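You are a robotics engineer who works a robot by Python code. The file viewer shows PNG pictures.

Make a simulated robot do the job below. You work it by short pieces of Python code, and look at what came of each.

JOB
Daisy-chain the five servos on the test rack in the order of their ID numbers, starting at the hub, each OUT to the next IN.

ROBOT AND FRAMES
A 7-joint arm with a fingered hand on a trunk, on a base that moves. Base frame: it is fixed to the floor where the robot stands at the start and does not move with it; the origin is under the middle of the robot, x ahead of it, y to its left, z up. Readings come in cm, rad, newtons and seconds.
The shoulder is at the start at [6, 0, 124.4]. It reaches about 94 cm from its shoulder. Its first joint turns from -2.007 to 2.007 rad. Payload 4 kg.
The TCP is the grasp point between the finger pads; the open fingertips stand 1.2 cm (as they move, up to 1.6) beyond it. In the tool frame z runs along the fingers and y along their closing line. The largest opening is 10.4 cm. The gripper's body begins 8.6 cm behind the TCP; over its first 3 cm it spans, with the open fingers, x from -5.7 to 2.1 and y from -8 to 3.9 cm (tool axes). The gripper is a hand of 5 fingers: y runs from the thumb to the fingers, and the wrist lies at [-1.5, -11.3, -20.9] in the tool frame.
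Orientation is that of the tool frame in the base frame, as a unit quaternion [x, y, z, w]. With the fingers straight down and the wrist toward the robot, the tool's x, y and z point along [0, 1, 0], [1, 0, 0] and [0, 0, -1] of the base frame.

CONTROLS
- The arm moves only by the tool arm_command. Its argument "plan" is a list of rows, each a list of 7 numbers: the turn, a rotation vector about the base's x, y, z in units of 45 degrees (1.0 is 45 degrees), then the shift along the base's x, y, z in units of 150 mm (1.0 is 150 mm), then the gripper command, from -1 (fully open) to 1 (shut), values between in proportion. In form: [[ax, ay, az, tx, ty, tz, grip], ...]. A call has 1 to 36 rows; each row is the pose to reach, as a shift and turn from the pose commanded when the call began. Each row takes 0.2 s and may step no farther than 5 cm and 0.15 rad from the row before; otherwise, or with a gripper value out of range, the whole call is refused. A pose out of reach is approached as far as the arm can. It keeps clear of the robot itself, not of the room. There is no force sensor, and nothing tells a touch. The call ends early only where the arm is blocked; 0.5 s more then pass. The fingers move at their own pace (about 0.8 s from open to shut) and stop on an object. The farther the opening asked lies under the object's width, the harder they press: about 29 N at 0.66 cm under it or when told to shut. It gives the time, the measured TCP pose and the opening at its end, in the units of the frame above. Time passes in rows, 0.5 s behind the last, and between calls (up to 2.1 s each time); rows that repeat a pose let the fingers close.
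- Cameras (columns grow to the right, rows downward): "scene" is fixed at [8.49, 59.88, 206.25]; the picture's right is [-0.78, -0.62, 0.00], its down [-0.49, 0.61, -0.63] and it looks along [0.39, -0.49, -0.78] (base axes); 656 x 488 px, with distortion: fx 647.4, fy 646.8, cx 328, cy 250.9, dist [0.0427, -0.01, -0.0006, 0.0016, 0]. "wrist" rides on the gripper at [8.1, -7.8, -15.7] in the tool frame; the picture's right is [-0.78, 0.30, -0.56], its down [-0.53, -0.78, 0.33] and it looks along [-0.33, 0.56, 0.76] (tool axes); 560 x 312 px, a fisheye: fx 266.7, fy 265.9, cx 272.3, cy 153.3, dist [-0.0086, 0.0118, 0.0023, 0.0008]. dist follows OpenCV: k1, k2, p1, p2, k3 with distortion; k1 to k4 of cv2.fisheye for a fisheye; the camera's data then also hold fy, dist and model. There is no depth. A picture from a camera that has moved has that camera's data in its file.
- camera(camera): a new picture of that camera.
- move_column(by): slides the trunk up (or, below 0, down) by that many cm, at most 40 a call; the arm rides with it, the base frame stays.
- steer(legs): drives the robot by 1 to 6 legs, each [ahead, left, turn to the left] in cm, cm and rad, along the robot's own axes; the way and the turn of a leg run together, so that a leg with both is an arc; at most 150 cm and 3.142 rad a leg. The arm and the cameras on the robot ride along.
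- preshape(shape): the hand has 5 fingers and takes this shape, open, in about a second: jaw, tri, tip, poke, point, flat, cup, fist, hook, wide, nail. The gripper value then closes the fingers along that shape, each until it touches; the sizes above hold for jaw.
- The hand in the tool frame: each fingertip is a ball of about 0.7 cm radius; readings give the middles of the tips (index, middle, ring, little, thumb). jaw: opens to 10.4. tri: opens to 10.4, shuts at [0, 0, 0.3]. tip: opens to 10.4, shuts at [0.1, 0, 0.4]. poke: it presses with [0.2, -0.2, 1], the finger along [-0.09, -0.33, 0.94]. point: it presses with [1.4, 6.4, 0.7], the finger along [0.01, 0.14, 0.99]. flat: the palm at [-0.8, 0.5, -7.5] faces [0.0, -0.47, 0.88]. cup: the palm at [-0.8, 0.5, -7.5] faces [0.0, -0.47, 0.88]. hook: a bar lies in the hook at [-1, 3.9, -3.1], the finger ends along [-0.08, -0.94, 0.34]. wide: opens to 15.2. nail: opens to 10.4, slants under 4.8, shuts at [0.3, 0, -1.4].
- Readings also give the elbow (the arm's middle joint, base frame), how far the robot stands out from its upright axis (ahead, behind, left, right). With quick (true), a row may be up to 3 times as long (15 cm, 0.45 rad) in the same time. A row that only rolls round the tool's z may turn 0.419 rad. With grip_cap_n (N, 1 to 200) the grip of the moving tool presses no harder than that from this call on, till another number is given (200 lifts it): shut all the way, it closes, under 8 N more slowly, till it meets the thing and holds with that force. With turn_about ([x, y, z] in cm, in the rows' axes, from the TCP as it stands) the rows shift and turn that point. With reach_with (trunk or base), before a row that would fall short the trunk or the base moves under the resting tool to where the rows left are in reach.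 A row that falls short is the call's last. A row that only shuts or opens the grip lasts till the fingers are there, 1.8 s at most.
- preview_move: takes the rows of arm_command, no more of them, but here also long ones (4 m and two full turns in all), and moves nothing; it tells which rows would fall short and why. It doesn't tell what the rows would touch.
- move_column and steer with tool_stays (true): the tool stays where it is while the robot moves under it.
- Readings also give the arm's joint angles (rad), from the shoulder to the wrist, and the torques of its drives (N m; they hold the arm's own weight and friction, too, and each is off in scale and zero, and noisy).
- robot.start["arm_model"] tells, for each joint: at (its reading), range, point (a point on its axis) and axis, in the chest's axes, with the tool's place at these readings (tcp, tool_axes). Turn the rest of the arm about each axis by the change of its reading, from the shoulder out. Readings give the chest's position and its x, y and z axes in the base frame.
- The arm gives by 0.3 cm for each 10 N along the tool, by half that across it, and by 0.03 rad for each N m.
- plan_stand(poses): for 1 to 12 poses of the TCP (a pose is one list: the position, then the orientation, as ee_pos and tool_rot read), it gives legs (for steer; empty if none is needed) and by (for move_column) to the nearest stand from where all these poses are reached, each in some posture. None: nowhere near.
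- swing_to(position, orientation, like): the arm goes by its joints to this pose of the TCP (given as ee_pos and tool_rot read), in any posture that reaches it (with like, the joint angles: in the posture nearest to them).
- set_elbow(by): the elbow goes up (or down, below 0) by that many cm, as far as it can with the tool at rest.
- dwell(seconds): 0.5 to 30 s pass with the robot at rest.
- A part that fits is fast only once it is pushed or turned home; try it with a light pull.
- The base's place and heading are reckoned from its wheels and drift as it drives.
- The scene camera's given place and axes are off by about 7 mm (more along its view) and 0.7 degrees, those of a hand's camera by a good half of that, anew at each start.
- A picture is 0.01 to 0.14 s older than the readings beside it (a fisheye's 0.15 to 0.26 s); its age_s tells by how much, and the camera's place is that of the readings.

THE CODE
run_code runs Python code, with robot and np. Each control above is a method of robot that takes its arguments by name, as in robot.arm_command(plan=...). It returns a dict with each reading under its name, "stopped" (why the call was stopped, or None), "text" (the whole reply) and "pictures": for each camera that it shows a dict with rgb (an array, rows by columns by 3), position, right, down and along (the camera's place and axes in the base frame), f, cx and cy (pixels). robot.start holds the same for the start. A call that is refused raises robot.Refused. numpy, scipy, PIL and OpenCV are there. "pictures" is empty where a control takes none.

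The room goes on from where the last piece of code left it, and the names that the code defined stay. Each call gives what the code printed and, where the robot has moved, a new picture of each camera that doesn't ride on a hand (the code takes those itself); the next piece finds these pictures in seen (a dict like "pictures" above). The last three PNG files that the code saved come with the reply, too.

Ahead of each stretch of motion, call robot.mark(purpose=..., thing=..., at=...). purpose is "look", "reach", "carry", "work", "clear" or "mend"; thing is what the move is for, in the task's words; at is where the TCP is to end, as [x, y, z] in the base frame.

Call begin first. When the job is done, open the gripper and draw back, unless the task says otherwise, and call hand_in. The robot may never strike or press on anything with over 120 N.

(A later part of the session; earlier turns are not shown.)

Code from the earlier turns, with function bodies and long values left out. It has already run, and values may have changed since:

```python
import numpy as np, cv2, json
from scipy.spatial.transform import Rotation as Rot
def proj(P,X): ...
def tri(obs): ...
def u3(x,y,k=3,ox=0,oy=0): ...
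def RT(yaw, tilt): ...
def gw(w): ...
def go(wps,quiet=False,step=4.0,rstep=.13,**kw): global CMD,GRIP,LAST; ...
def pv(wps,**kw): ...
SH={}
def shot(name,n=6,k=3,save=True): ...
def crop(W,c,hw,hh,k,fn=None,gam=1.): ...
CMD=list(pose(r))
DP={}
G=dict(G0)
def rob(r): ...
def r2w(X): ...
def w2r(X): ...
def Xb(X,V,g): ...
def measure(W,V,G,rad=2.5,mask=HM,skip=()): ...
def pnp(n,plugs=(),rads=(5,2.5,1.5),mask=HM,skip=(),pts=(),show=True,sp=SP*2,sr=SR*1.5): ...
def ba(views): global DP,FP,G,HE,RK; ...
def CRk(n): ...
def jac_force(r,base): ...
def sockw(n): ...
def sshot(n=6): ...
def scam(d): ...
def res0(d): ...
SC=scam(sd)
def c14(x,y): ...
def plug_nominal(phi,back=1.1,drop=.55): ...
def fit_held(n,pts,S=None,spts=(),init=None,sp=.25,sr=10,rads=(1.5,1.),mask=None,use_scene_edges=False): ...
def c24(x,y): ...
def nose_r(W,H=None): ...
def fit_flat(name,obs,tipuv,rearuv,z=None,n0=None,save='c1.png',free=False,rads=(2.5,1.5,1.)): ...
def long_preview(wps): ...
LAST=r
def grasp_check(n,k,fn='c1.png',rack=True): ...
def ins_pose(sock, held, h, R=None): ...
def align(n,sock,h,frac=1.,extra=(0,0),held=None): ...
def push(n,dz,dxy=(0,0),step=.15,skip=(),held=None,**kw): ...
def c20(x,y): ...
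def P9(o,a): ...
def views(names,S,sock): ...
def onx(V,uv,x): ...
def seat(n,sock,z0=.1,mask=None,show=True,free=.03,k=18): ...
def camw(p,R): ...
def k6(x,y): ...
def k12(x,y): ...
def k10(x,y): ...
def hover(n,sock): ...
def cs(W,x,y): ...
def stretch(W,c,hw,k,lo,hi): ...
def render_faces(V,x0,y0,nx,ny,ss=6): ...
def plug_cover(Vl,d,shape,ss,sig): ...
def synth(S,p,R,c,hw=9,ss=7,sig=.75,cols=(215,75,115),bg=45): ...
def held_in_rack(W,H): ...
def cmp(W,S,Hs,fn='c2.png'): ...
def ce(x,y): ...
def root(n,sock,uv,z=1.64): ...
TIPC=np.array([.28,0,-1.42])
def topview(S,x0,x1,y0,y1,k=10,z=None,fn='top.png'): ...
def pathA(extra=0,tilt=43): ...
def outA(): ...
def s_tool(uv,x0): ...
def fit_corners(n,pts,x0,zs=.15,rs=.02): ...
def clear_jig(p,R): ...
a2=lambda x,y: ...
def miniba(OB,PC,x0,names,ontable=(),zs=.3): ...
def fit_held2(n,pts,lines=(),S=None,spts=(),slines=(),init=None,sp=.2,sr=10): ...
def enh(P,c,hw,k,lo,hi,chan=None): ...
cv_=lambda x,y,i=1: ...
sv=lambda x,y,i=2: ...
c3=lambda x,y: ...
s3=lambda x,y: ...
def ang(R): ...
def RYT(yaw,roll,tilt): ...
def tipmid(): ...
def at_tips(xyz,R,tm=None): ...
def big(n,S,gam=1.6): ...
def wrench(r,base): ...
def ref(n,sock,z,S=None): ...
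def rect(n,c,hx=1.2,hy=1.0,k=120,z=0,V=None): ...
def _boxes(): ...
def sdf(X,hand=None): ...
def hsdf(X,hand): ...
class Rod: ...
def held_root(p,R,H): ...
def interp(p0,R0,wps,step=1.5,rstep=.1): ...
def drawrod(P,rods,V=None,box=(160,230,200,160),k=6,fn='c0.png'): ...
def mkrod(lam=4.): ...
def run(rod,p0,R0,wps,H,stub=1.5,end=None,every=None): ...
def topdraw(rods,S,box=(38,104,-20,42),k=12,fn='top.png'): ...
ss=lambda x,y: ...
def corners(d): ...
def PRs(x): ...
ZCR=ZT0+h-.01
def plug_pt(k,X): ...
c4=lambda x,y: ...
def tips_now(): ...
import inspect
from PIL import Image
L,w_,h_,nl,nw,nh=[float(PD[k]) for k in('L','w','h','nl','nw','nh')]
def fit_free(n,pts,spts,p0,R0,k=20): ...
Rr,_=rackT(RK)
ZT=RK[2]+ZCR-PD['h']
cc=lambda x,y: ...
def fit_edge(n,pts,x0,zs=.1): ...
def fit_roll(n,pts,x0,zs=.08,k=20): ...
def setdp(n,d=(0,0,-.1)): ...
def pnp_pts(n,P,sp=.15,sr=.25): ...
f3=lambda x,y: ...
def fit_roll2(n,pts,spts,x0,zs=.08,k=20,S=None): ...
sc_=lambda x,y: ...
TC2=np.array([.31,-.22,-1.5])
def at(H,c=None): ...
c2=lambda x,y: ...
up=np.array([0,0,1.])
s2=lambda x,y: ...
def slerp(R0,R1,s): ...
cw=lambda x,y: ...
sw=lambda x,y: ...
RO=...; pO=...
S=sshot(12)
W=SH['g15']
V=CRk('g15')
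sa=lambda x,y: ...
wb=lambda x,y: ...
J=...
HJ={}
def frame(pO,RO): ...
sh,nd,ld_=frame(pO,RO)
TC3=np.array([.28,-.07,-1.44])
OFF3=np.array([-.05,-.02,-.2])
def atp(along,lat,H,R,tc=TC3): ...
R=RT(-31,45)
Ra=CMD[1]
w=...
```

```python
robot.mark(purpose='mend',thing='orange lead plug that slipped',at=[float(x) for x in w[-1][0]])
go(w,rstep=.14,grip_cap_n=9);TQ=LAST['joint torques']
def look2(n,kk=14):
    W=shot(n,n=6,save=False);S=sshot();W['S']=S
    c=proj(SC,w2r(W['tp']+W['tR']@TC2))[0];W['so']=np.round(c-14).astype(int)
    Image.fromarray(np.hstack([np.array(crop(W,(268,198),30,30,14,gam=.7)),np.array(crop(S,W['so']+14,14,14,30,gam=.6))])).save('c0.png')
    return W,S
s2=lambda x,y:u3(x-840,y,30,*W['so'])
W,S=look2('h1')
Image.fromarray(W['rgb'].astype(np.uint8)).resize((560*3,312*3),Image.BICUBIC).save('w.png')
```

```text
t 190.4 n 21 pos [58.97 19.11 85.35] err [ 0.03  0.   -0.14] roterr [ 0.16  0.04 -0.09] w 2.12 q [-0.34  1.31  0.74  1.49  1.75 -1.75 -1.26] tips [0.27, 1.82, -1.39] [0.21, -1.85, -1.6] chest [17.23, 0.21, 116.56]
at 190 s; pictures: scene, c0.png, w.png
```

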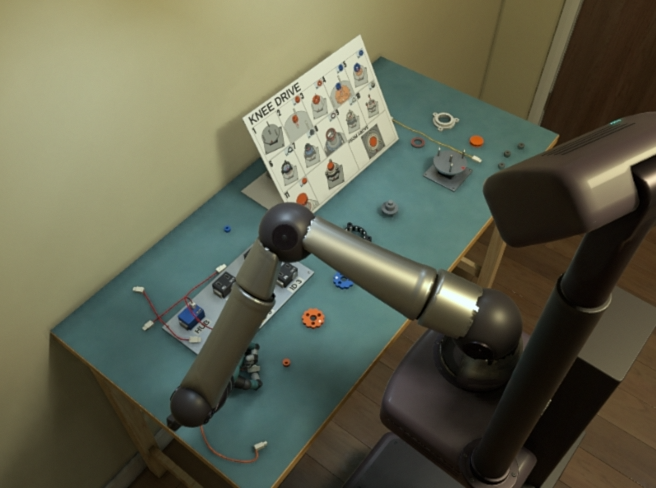

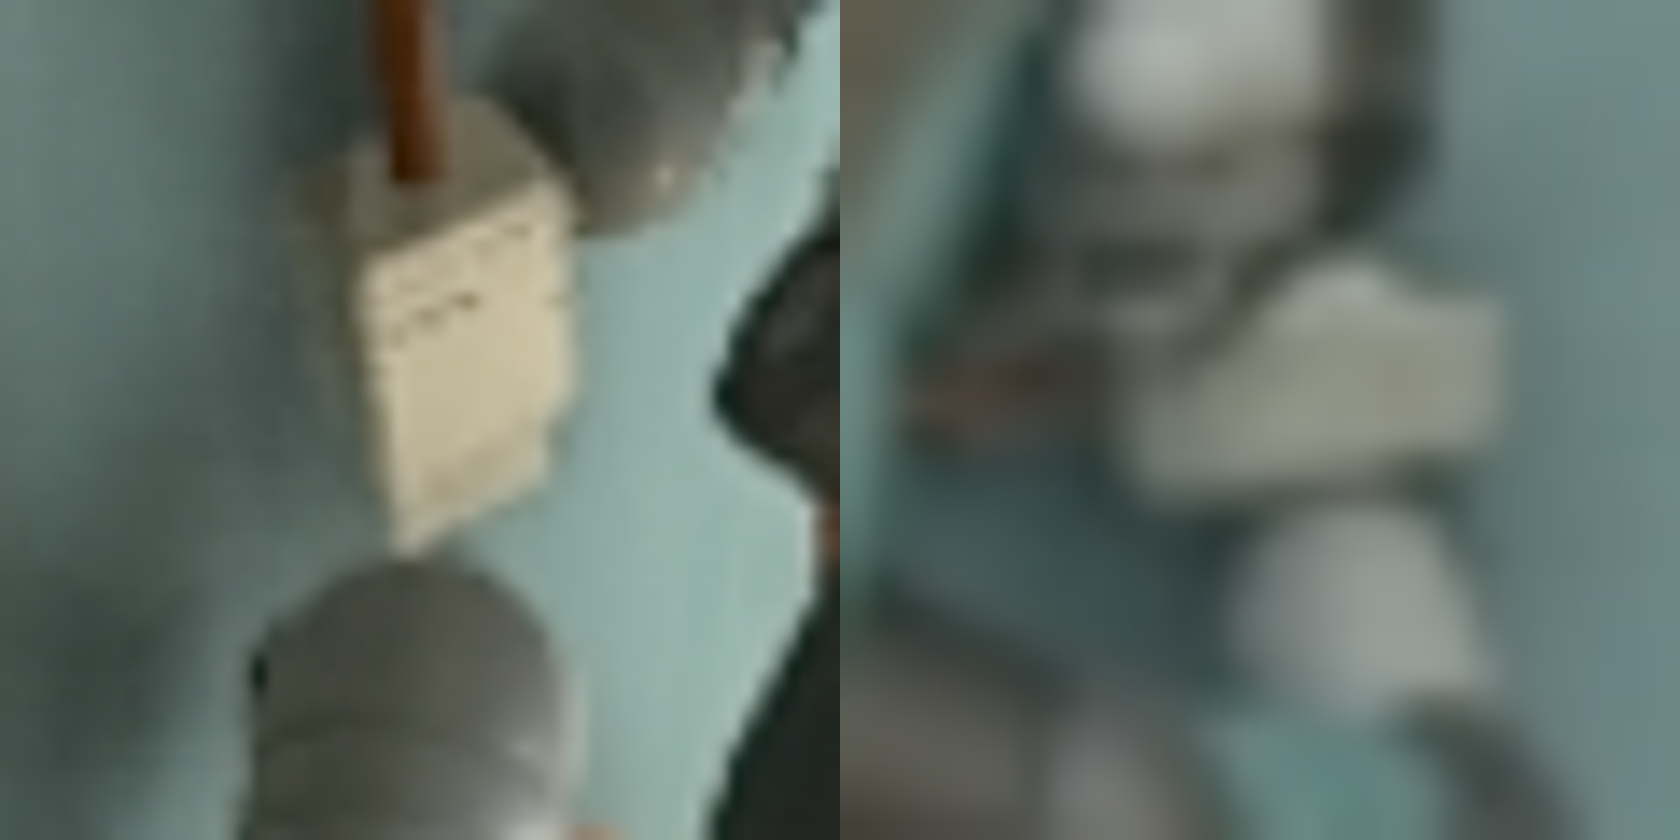

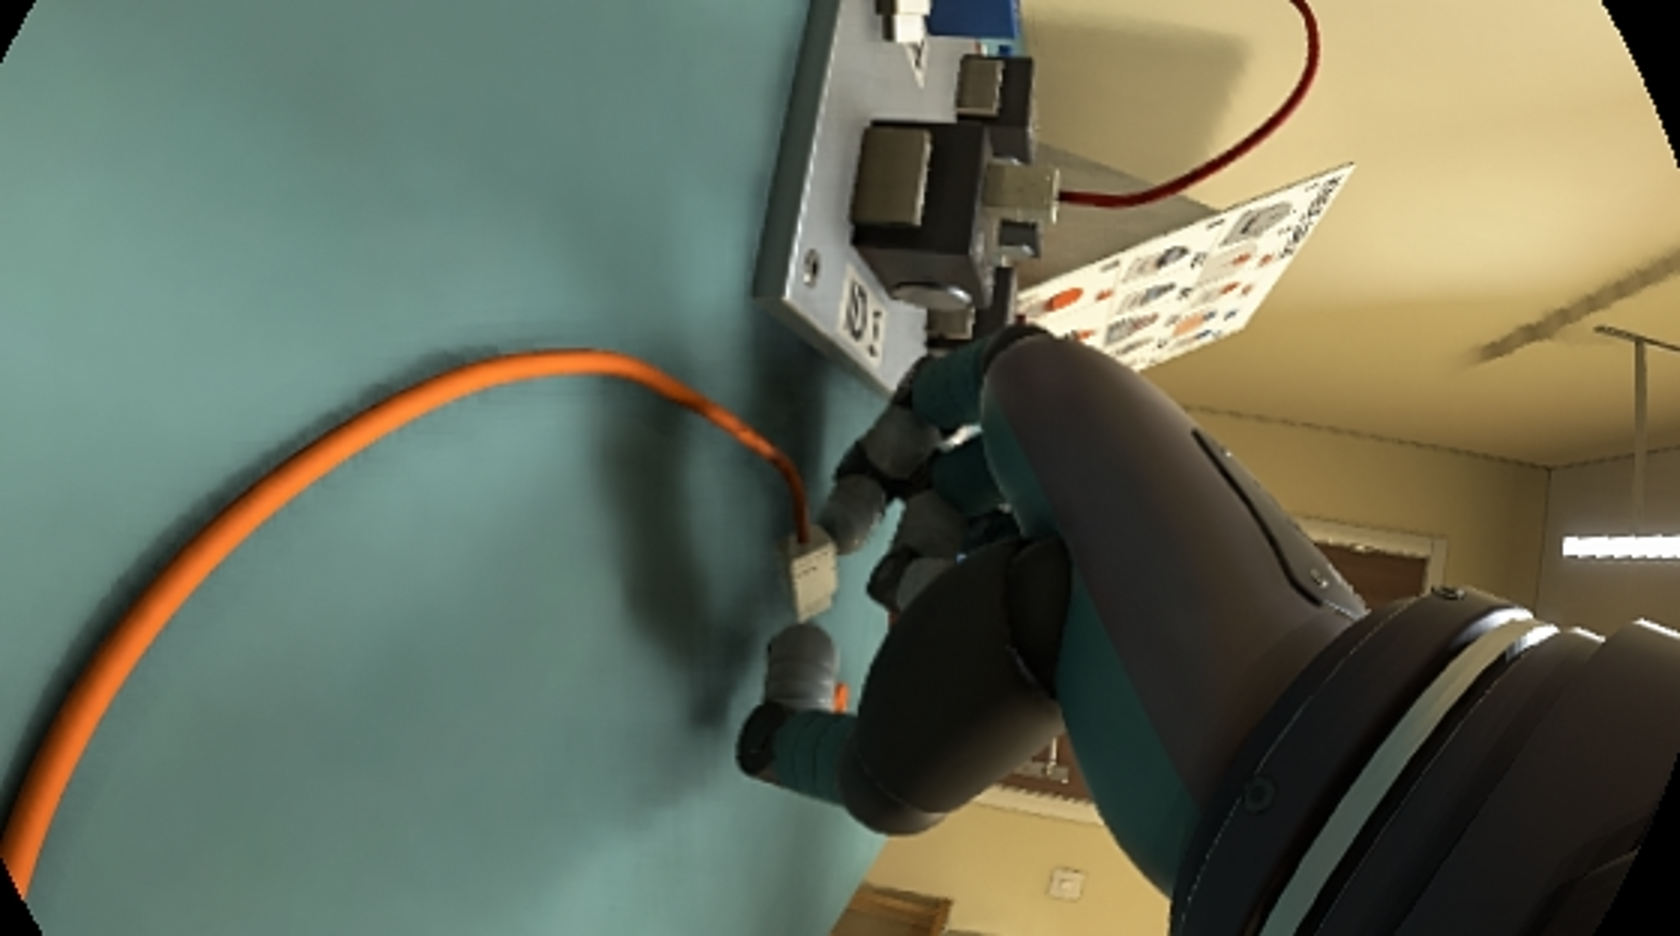

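```python
pnp_pts('h1',[((G['pf'],G['pl'],G['pz']),f3(786,305)),((-4.5+G['uf'],G['cp']+G['hv'],0),f3(972,251)),((-4.5+G['ub'],G['cp']+G['hv'],0),f3(985,125))])
pts=[((-L,w_,h_),c2(555,178)),((-L,-w_,h_),c2(358,265)),((-L,-w_,-h_),c2(288,178)),((-L,w_,-h_),c2(480,95)),((-L,0,0),c2(420,180)),((nl,nw,nh),c2(548,475)),((nl,-nw,nh),c2(402,552))]
spts=[((nl,0,0),s2(1497,375)),((-L,-w_,h_),s2(1160,505))]
pO,RO=fit_roll2('h1',pts,spts,[pO[0]-1.5,pO[1]+1,np.radians(-137),ZCR+.3,0,.75],S=S)
```

```text
h1 dp [-0.07  0.01 -0.03] [ 0.04 -0.26 -0.15] res [-0.1 -1.8 -0.6  3.2  0.8 -1.1] minus cmd [-0.04  0.01 -0.17]
res [-0.5  0.1  1.3 -0.9 -0.8  0.9 -1.4  0.9  0.8 -0.8  0.1 -0.2 -0.1  0.6 -0.3  0.1 -0.4 -0.9 -0.6 -1.4] world [59.43 19.36 85.69] psi -135.36712142746768 pitch roll [ 0.55 39.89]
tips in plug [-1.04  1.25 -0.5  -0.25 -1.37  1.95] | along, lateral, height [-1.04  1.28  1.06 -0.24 -2.3   1.25]
at 190 s; pictures: c1.png
```

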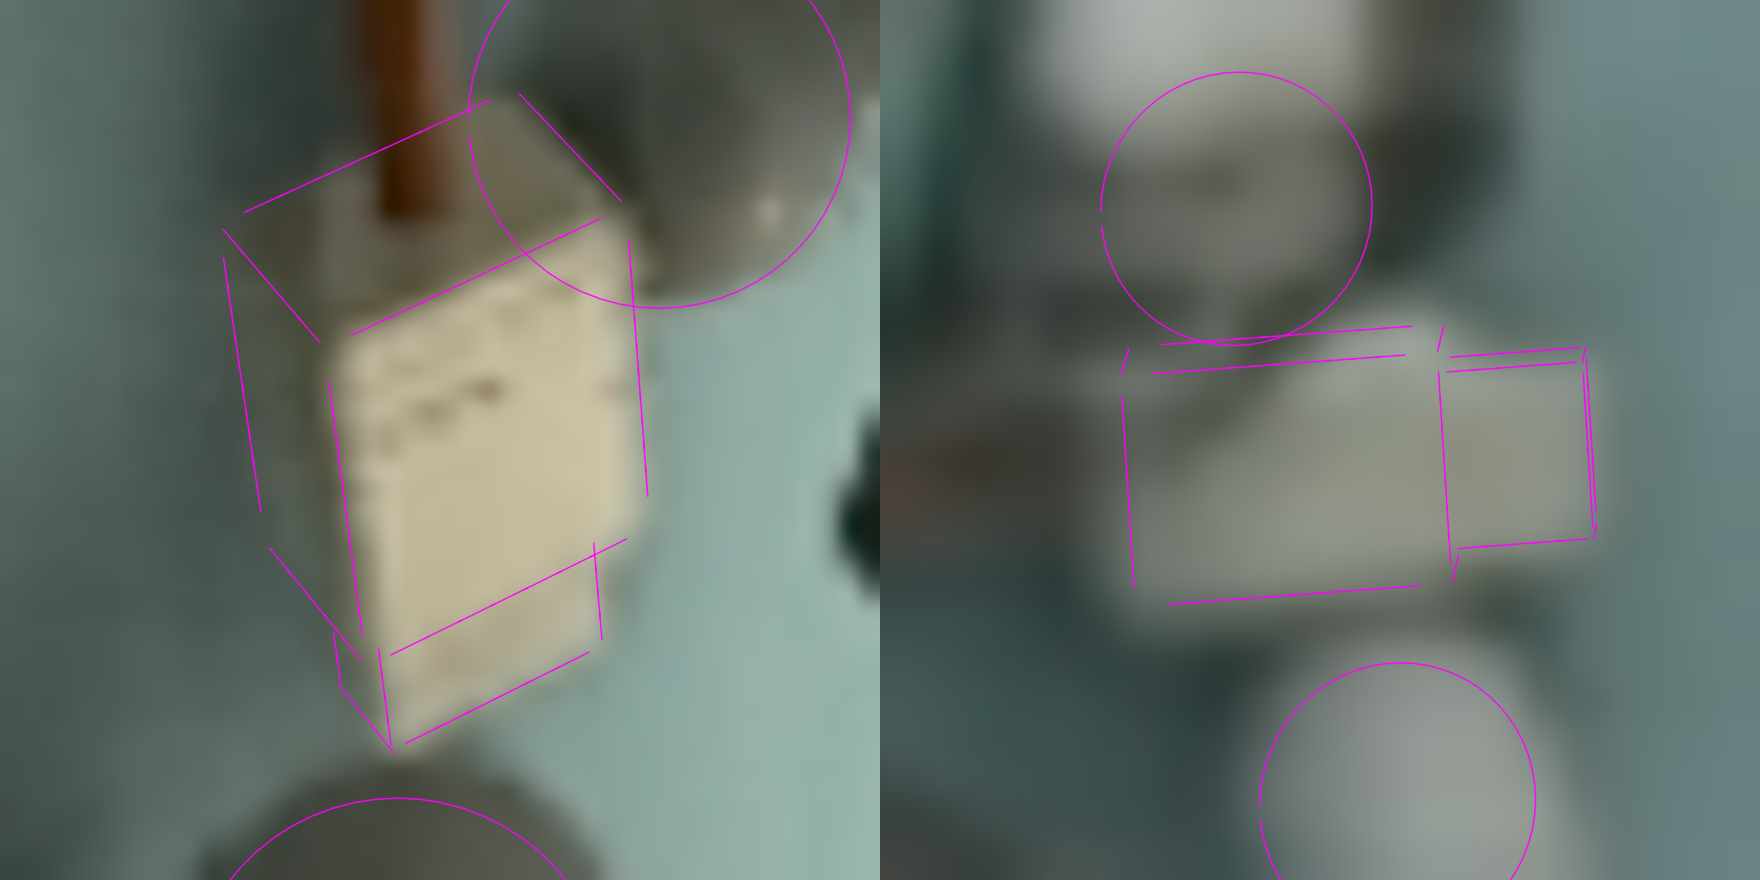

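```python
sh,nd,ld_=frame(pO,RO);piv=-.22
TC3=np.array([.3,-.12,-1.45]);OFF3=np.array([-.04,0,-.18])
R=RT(-44,47)
def ati(xi,H,al=-1.1): return atp(al,piv+xi-1.27,H,R,TC3)
w=[(CMD[0]+[0,0,1.0],slerp(CMD[1],R,.4),None),(ati(.6,2.5),R,gw(1.0)),(ati(.35,2.3),R,None),(ati(.55,1.95),R,None),(ati(.8,1.6),R,None),(ati(1.0,1.2),R,None)]
print([np.round(x[0]-CMD[0],2) for x in w])
go(w,rstep=.14,grip_cap_n=9);print(jac_force(LAST,TQ))
W,S=look2('h2')
```

```text
[array([0., 0., 1.]), array([-0.11,  0.67,  1.48]), array([-0.29,  0.85,  1.28]), array([-0.14,  0.7 ,  0.93]), array([0.03, 0.53, 0.58]), array([0.17, 0.38, 0.18])]
t 192.0 n 6 pos [59.03 19.6  85.68] err [-0.08  0.11  0.01] roterr [-0.07  0.08 -0.03] w 1.04 q [-0.4   1.31  0.63  1.32  1.98 -1.77 -1.27] tips [0.35, 1.06, -1.35] [0.32, -1.31, -1.53] chest [17.21, 0.26, 116.44]
[-4.94 -1.57  9.94]
at 192 s; pictures: scene, c0.png
```

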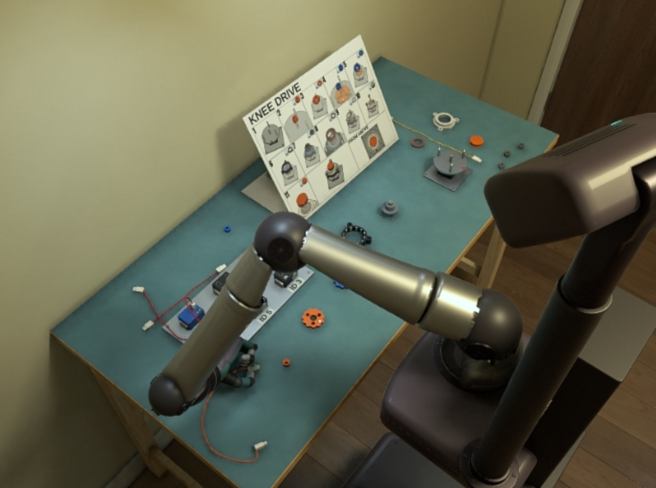

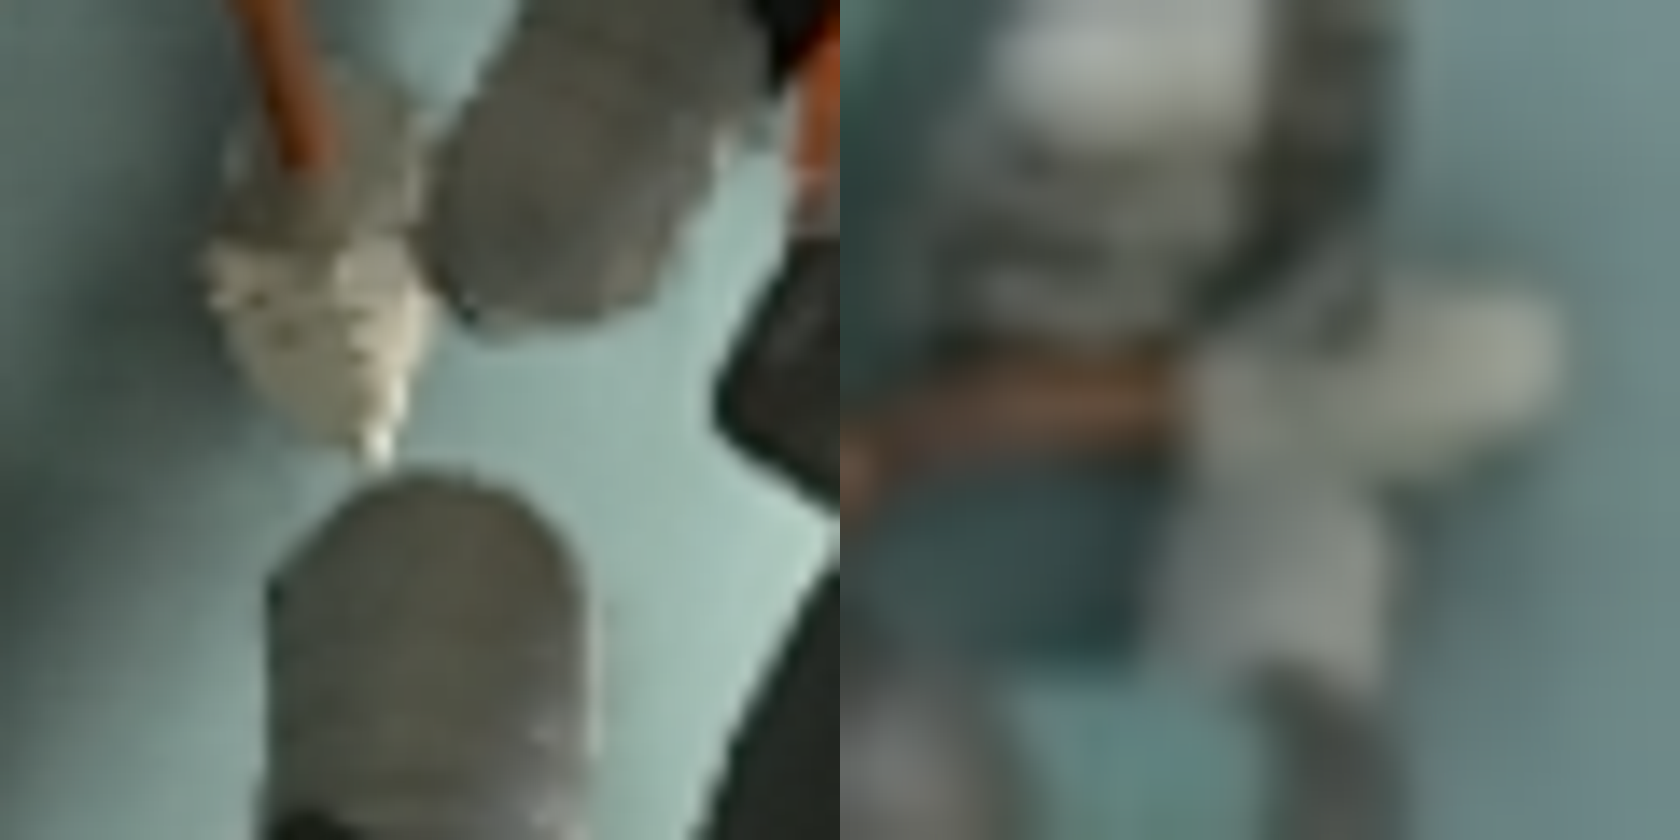

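```python
DP['h2']=DP['h1'].copy();W['vp']=W['tp']+DP['h2'][:3];W['vR']=Rot.from_rotvec(DP['h2'][3:]).as_matrix()@W['tR']
pts=[((-L,-w_,h_),c2(348,255)),((-L,w_,h_),c2(412,92)),((-L,-w_,-h_),c2(195,250)),((-L,0,0),c2(308,172)),((nl,-nw,nh),c2(375,465)),((0,-w_,-h_),c2(255,400))]
spts=[((nl,0,0),s2(1560,352)),((-L,0,0),s2(1190,408))]
pO,RO=fit_roll2('h2',pts,spts,[pO[0],pO[1],np.radians(-133),ZCR,0,.01],S=S)
```

```text
res [-1.8 -0.  -1.   2.9  0.3 -1.8  1.  -0.6  0.1 -1.4  0.9  0.2  0.2  0.4 -0.8  1.6  1.2  0. ] world [59.68 19.17 85.29] psi -134.40562280679185 pitch roll [-0.02 -0.  ]
tips in plug [-1.04  0.23  1.03 -1.14 -2.14  1.17] | along, lateral, height [-1.04  0.23  1.26 -1.14 -2.14  1.4 ]
at 192 s; pictures: c1.png
```

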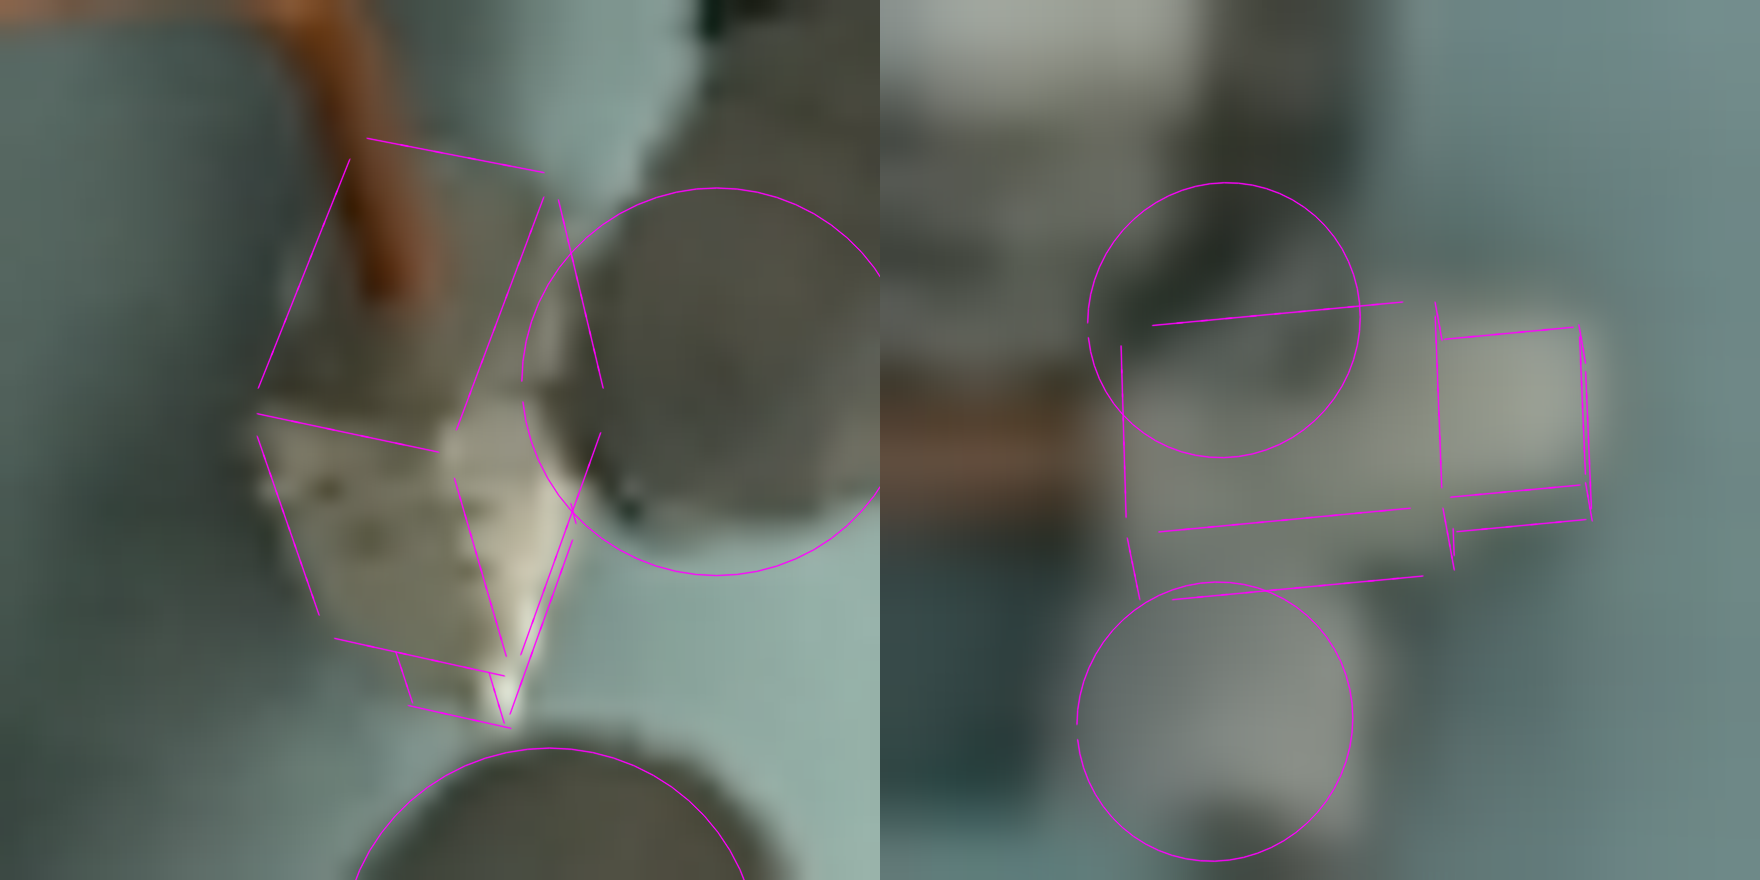

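```python
sh,nd,ld_=frame(pO,RO)
R0_=CMD[1].copy();IT=np.array([.35,1.12,-1.42]);i0=CMD[0]+R0_@IT
def wi(dl,dz,rho,da=0):
    Rn=Rot.from_rotvec(np.radians(rho)*nd).as_matrix()@R0_
    return (i0+dl*ld_+dz*up+da*nd-Rn@IT,Rn,None)
go([wi(.05,.1,5),wi(.3,.1,9),wi(.6,.08,9,-.03),wi(.9,0,7,-.05)],grip_cap_n=9);print(jac_force(LAST,TQ))
W,S=look2('h3')
```

```text
t 193.5 n 4 pos [59.74 18.75 85.37] err [-0.12 -0.08 -0.17] roterr [-0.23 -0.09 -0.05] w 1.22 q [-0.48  1.31  0.51  1.3   2.01 -1.77 -1.23] tips [0.41, 1.32, -1.47] [0.32, -1.31, -1.53] chest [17.24, 0.3, 116.22]
[-2.66 -1.19 -1.59]
at 193 s; pictures: scene, c0.png
```

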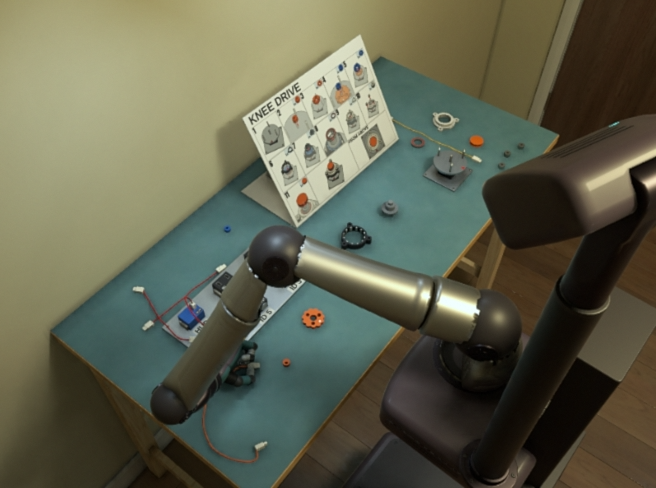

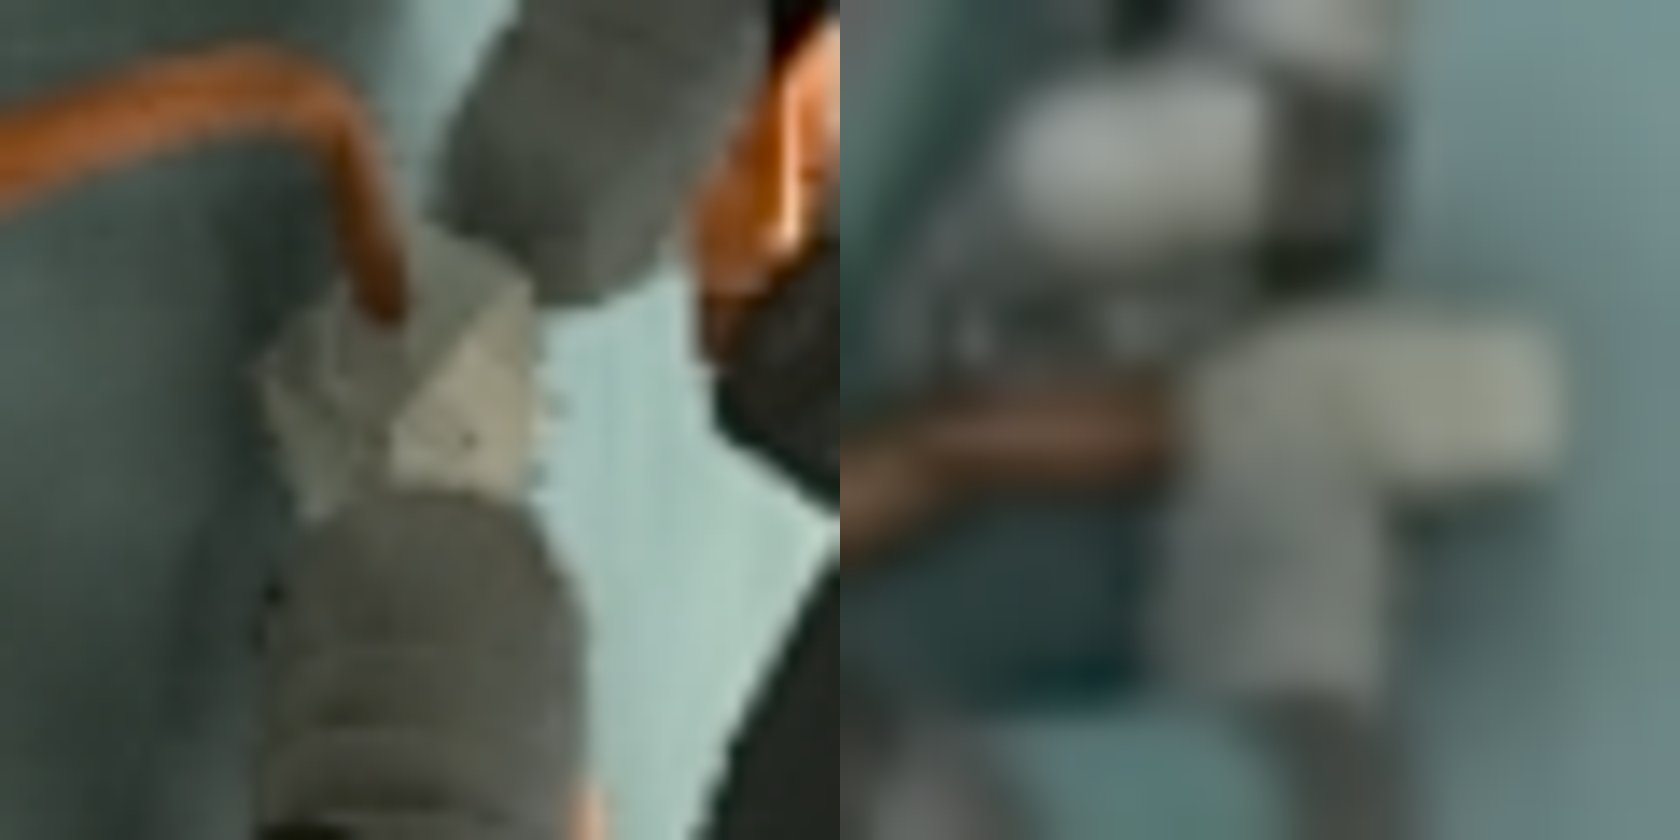

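```python
DP['h3']=DP['h1'].copy();DP['h3'][2]+=.1;W['vp']=W['tp']+DP['h3'][:3];W['vR']=Rot.from_rotvec(DP['h3'][3:]).as_matrix()@W['tR']
pts=[((-L,w_,h_),c2(530,272)),((-L,-w_,h_),c2(385,425)),((-L,-w_,-h_),c2(255,368)),((-L,w_,-h_),c2(415,218)),((-L,0,0),c2(385,315))]
spts=[((nl,0,0),s2(1560,398)),((-L,0,0),s2(1185,422))]
pO,RO=fit_roll2('h3',pts,spts,[pO[0],pO[1],np.radians(-133),ZCR+.2,0,.45],S=S)
```

```text
res [ 1.3  0.2 -0.2 -0.3 -1.1  1.5  0.6 -0.5 -0.6 -2.   1.3  0.3 -0.3  2.   2.   0.2] world [59.7  19.02 85.77] psi -140.42030439441908 pitch roll [ 0.74 26.98]
tips in plug [-1.3   1.35 -0.1  -1.   -1.08  0.88] | along, lateral, height [-1.29  1.24  1.25 -0.99 -1.36  1.01]
at 193 s; pictures: c1.png
```

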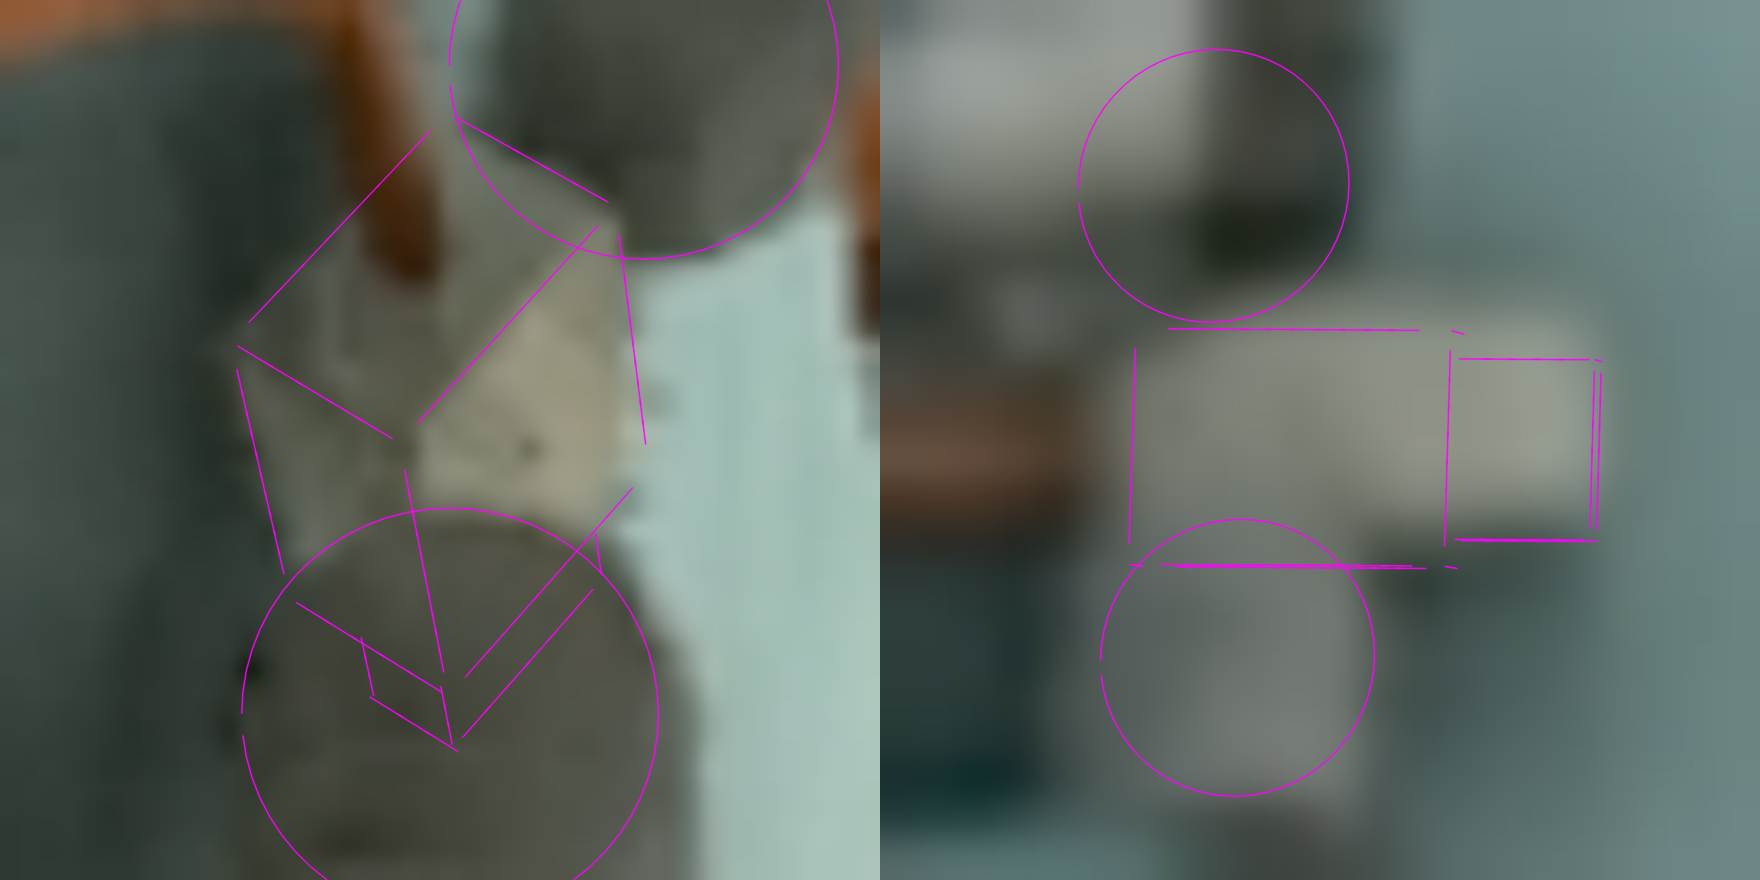

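```python
go([(wi(.95,-.12,6,-.05)[0],wi(.95,-.12,6)[1],1),wi(1.03,-.3,3,-.05),wi(1.12,-.5,0,-.05),wi(1.14,-.6,0,-.05)],grip_cap_n=4);print(jac_force(LAST,TQ))
W,S=look2('h4')
```

```text
t 194.7 n 4 pos [59.87 18.75 85.07] err [-0.09  0.02 -0.  ] roterr [-0.11 -0.21 -0.09] w 0.91 q [-0.43  1.29  0.55  1.31  2.02 -1.72 -1.3 ] tips [0.34, 1.15, -1.4] [0.19, -1.17, -1.58] chest [17.22, 0.28, 116.23]
[-2.83 -1.1   5.45]
at 195 s; pictures: scene, c0.png
```

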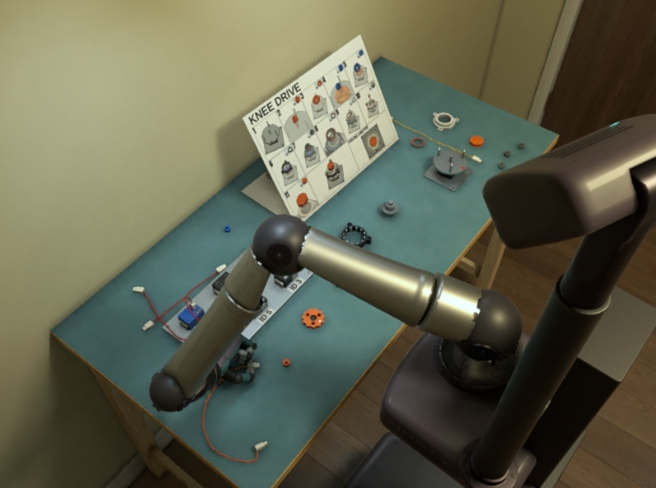

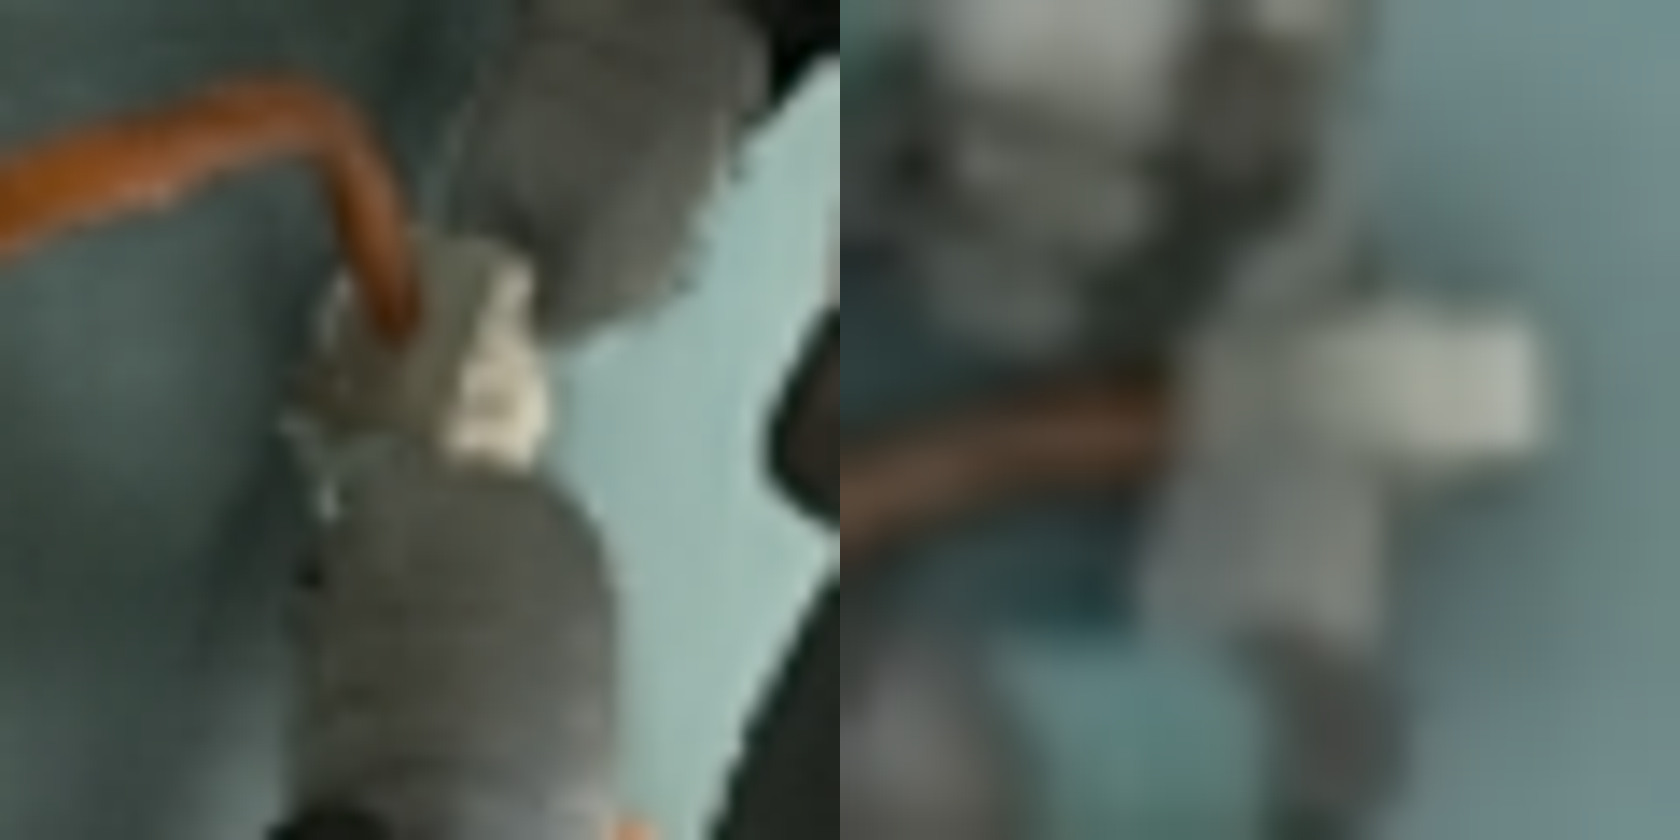

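```python
DP['h4']=DP['h1'].copy();DP['h4'][2]+=.1;W['vp']=W['tp']+DP['h4'][:3];W['vR']=Rot.from_rotvec(DP['h4'][3:]).as_matrix()@W['tR']
pts=[((-L,w_,h_),c2(512,250)),((-L,-w_,h_),c2(435,440)),((-L,-w_,-h_),c2(280,412)),((-L,0,0),c2(398,340)),((0,w_,h_),c2(550,415))]
spts=[((nl,0,0),s2(1540,385)),((-L,0,0),s2(1178,405))]
pO,RO=fit_roll2('h4',pts,spts,[pO[0],pO[1],np.radians(-135),ZCR,0,.02],S=S)
Image.fromarray(np.hstack([np.array(crop(SH[n],(268,198),20,24,14,gam=g)) for n,g in(('h4',.7),('f8',.7),('f9',.7))])).save('a.png')
for n in('f7','f8','f9','f10'):print(n,ang(SH[n]['tR']),SH[n]['tp'],SH[n]['tp']+SH[n]['tR']@TIPC-[0,0,ZT])
print(W['tp']+W['tR']@TIPC-[0,0,ZT])
```

```text
res [ 1.2 -0.1  0.2 -0.4 -1.   1.3  0.8 -0.1  0.4 -1.6 -0.1 -0.4  0.3  1.5  1.6  1.9] world [59.91 18.94 85.56] psi -135.72410927339294 pitch roll [-0.51  3.21]
tips in plug [-1.07  1.18  0.24 -1.04 -1.13  0.59] | along, lateral, height [-1.08  1.16  0.8  -1.05 -1.16  1.02]
f7 yaw -20.0 roll -0.4 tilt 47.9 [50.45  2.41 84.93] [50.87  3.58  0.61]
f8 yaw -20.1 roll -0.6 tilt 47.8 [50.45  2.37 84.94] [50.87  3.54  0.63]
f9 yaw -20.2 roll -0.3 tilt 48.0 [50.34  2.4  87.9 ] [50.76  3.57  3.58]
f10 yaw 2.1 roll 0.1 tilt -42.0 [70.   18.24 90.43] [70.03 17.5   6.61]
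[60.72 19.63  0.77]
at 195 s; pictures: c1.png, a.png
```

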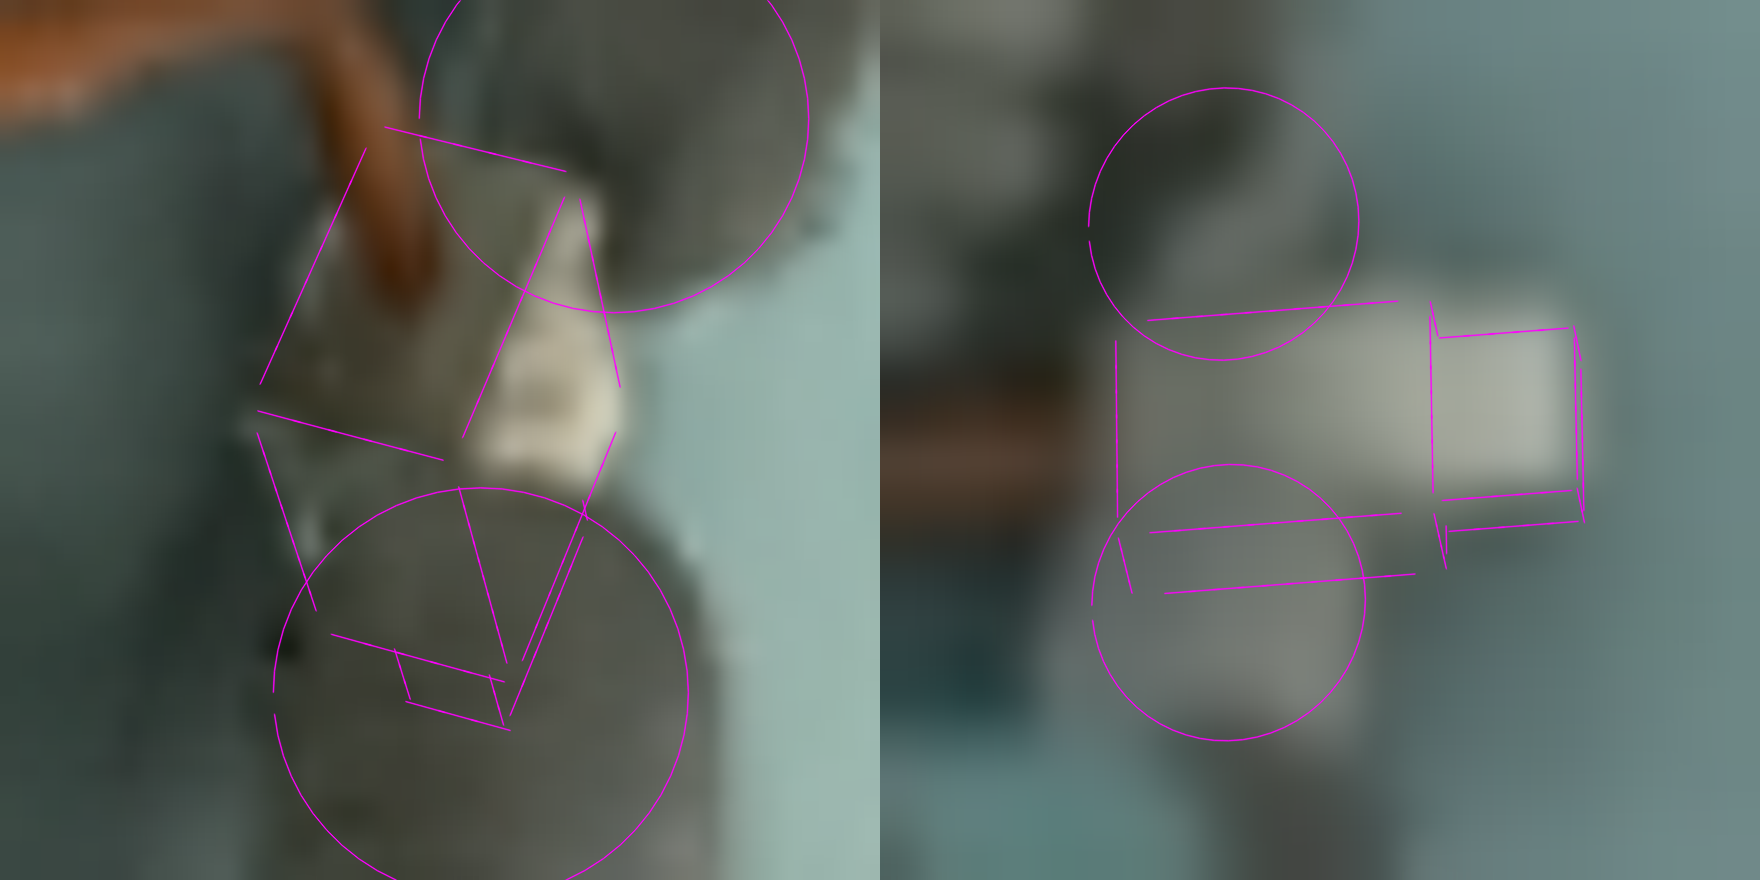

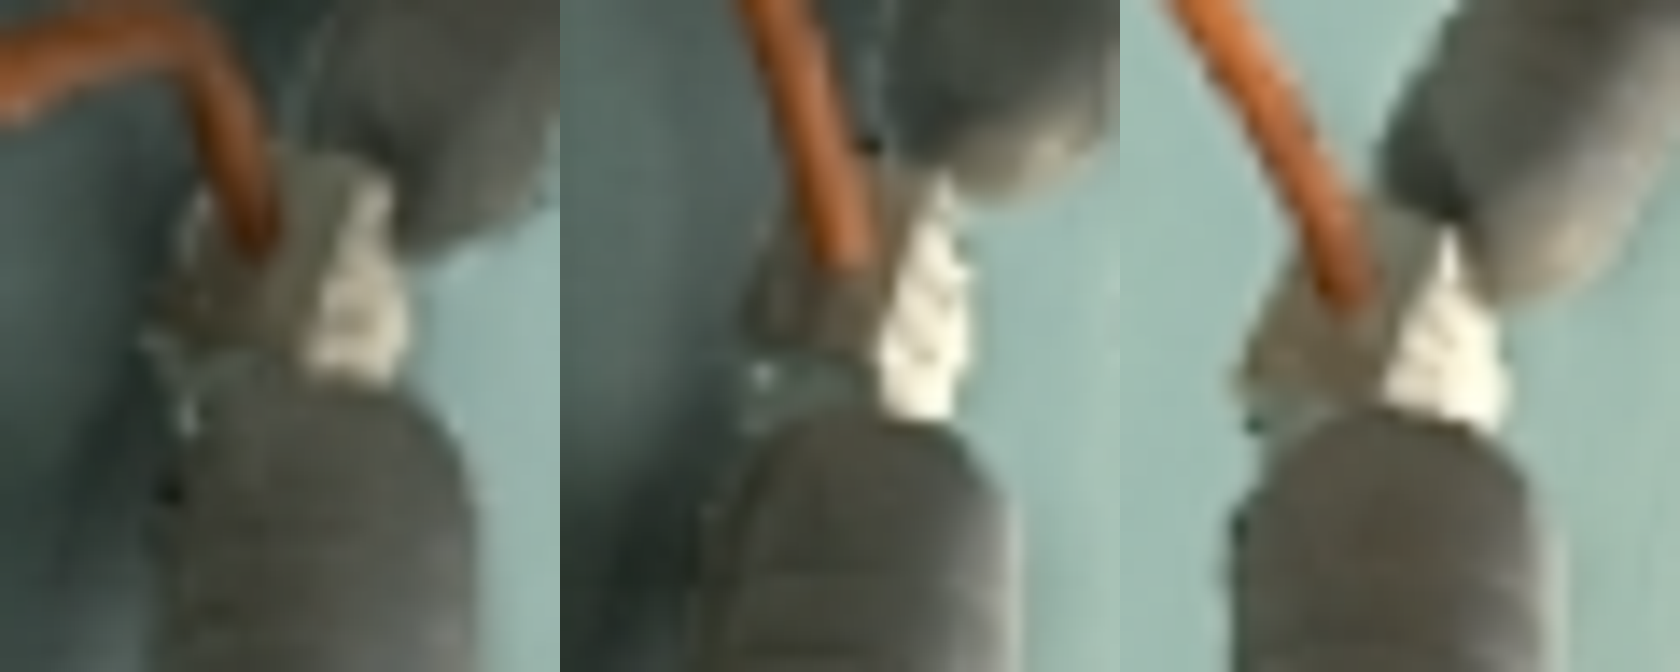

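```python
robot.mark(purpose='carry',thing='orange lead plug to ID 1 OUT',at=[float(x) for x in sockw('1O')+[0,1,2.5]])
p0=CMD[0].copy()
go([(p0+[0,0,-.17],None,None),(None,None,None),(p0+[0,0,3.2],None,None,.8)],grip_cap_n=6)
W,S=look2('h5')
Image.fromarray(np.hstack([np.array(crop(SH[n],(268,198),20,24,14,gam=g)) for n,g in(('h4',.7),('h5',.7),('f9',.7))])).save('a.png')
```

```text
t 196.7 n 7 pos [59.88 18.7  88.09] err [-0.08 -0.03 -0.18] roterr [-0.11 -0.21 -0.09] w 0.9 q [-0.41  1.23  0.57  1.35  2.04 -1.75 -1.32] tips [0.4, 1.09, -1.35] [0.34, -1.24, -1.54] chest [17.24, 0.29, 116.22]
at 197 s; pictures: scene, c0.png, a.png
```

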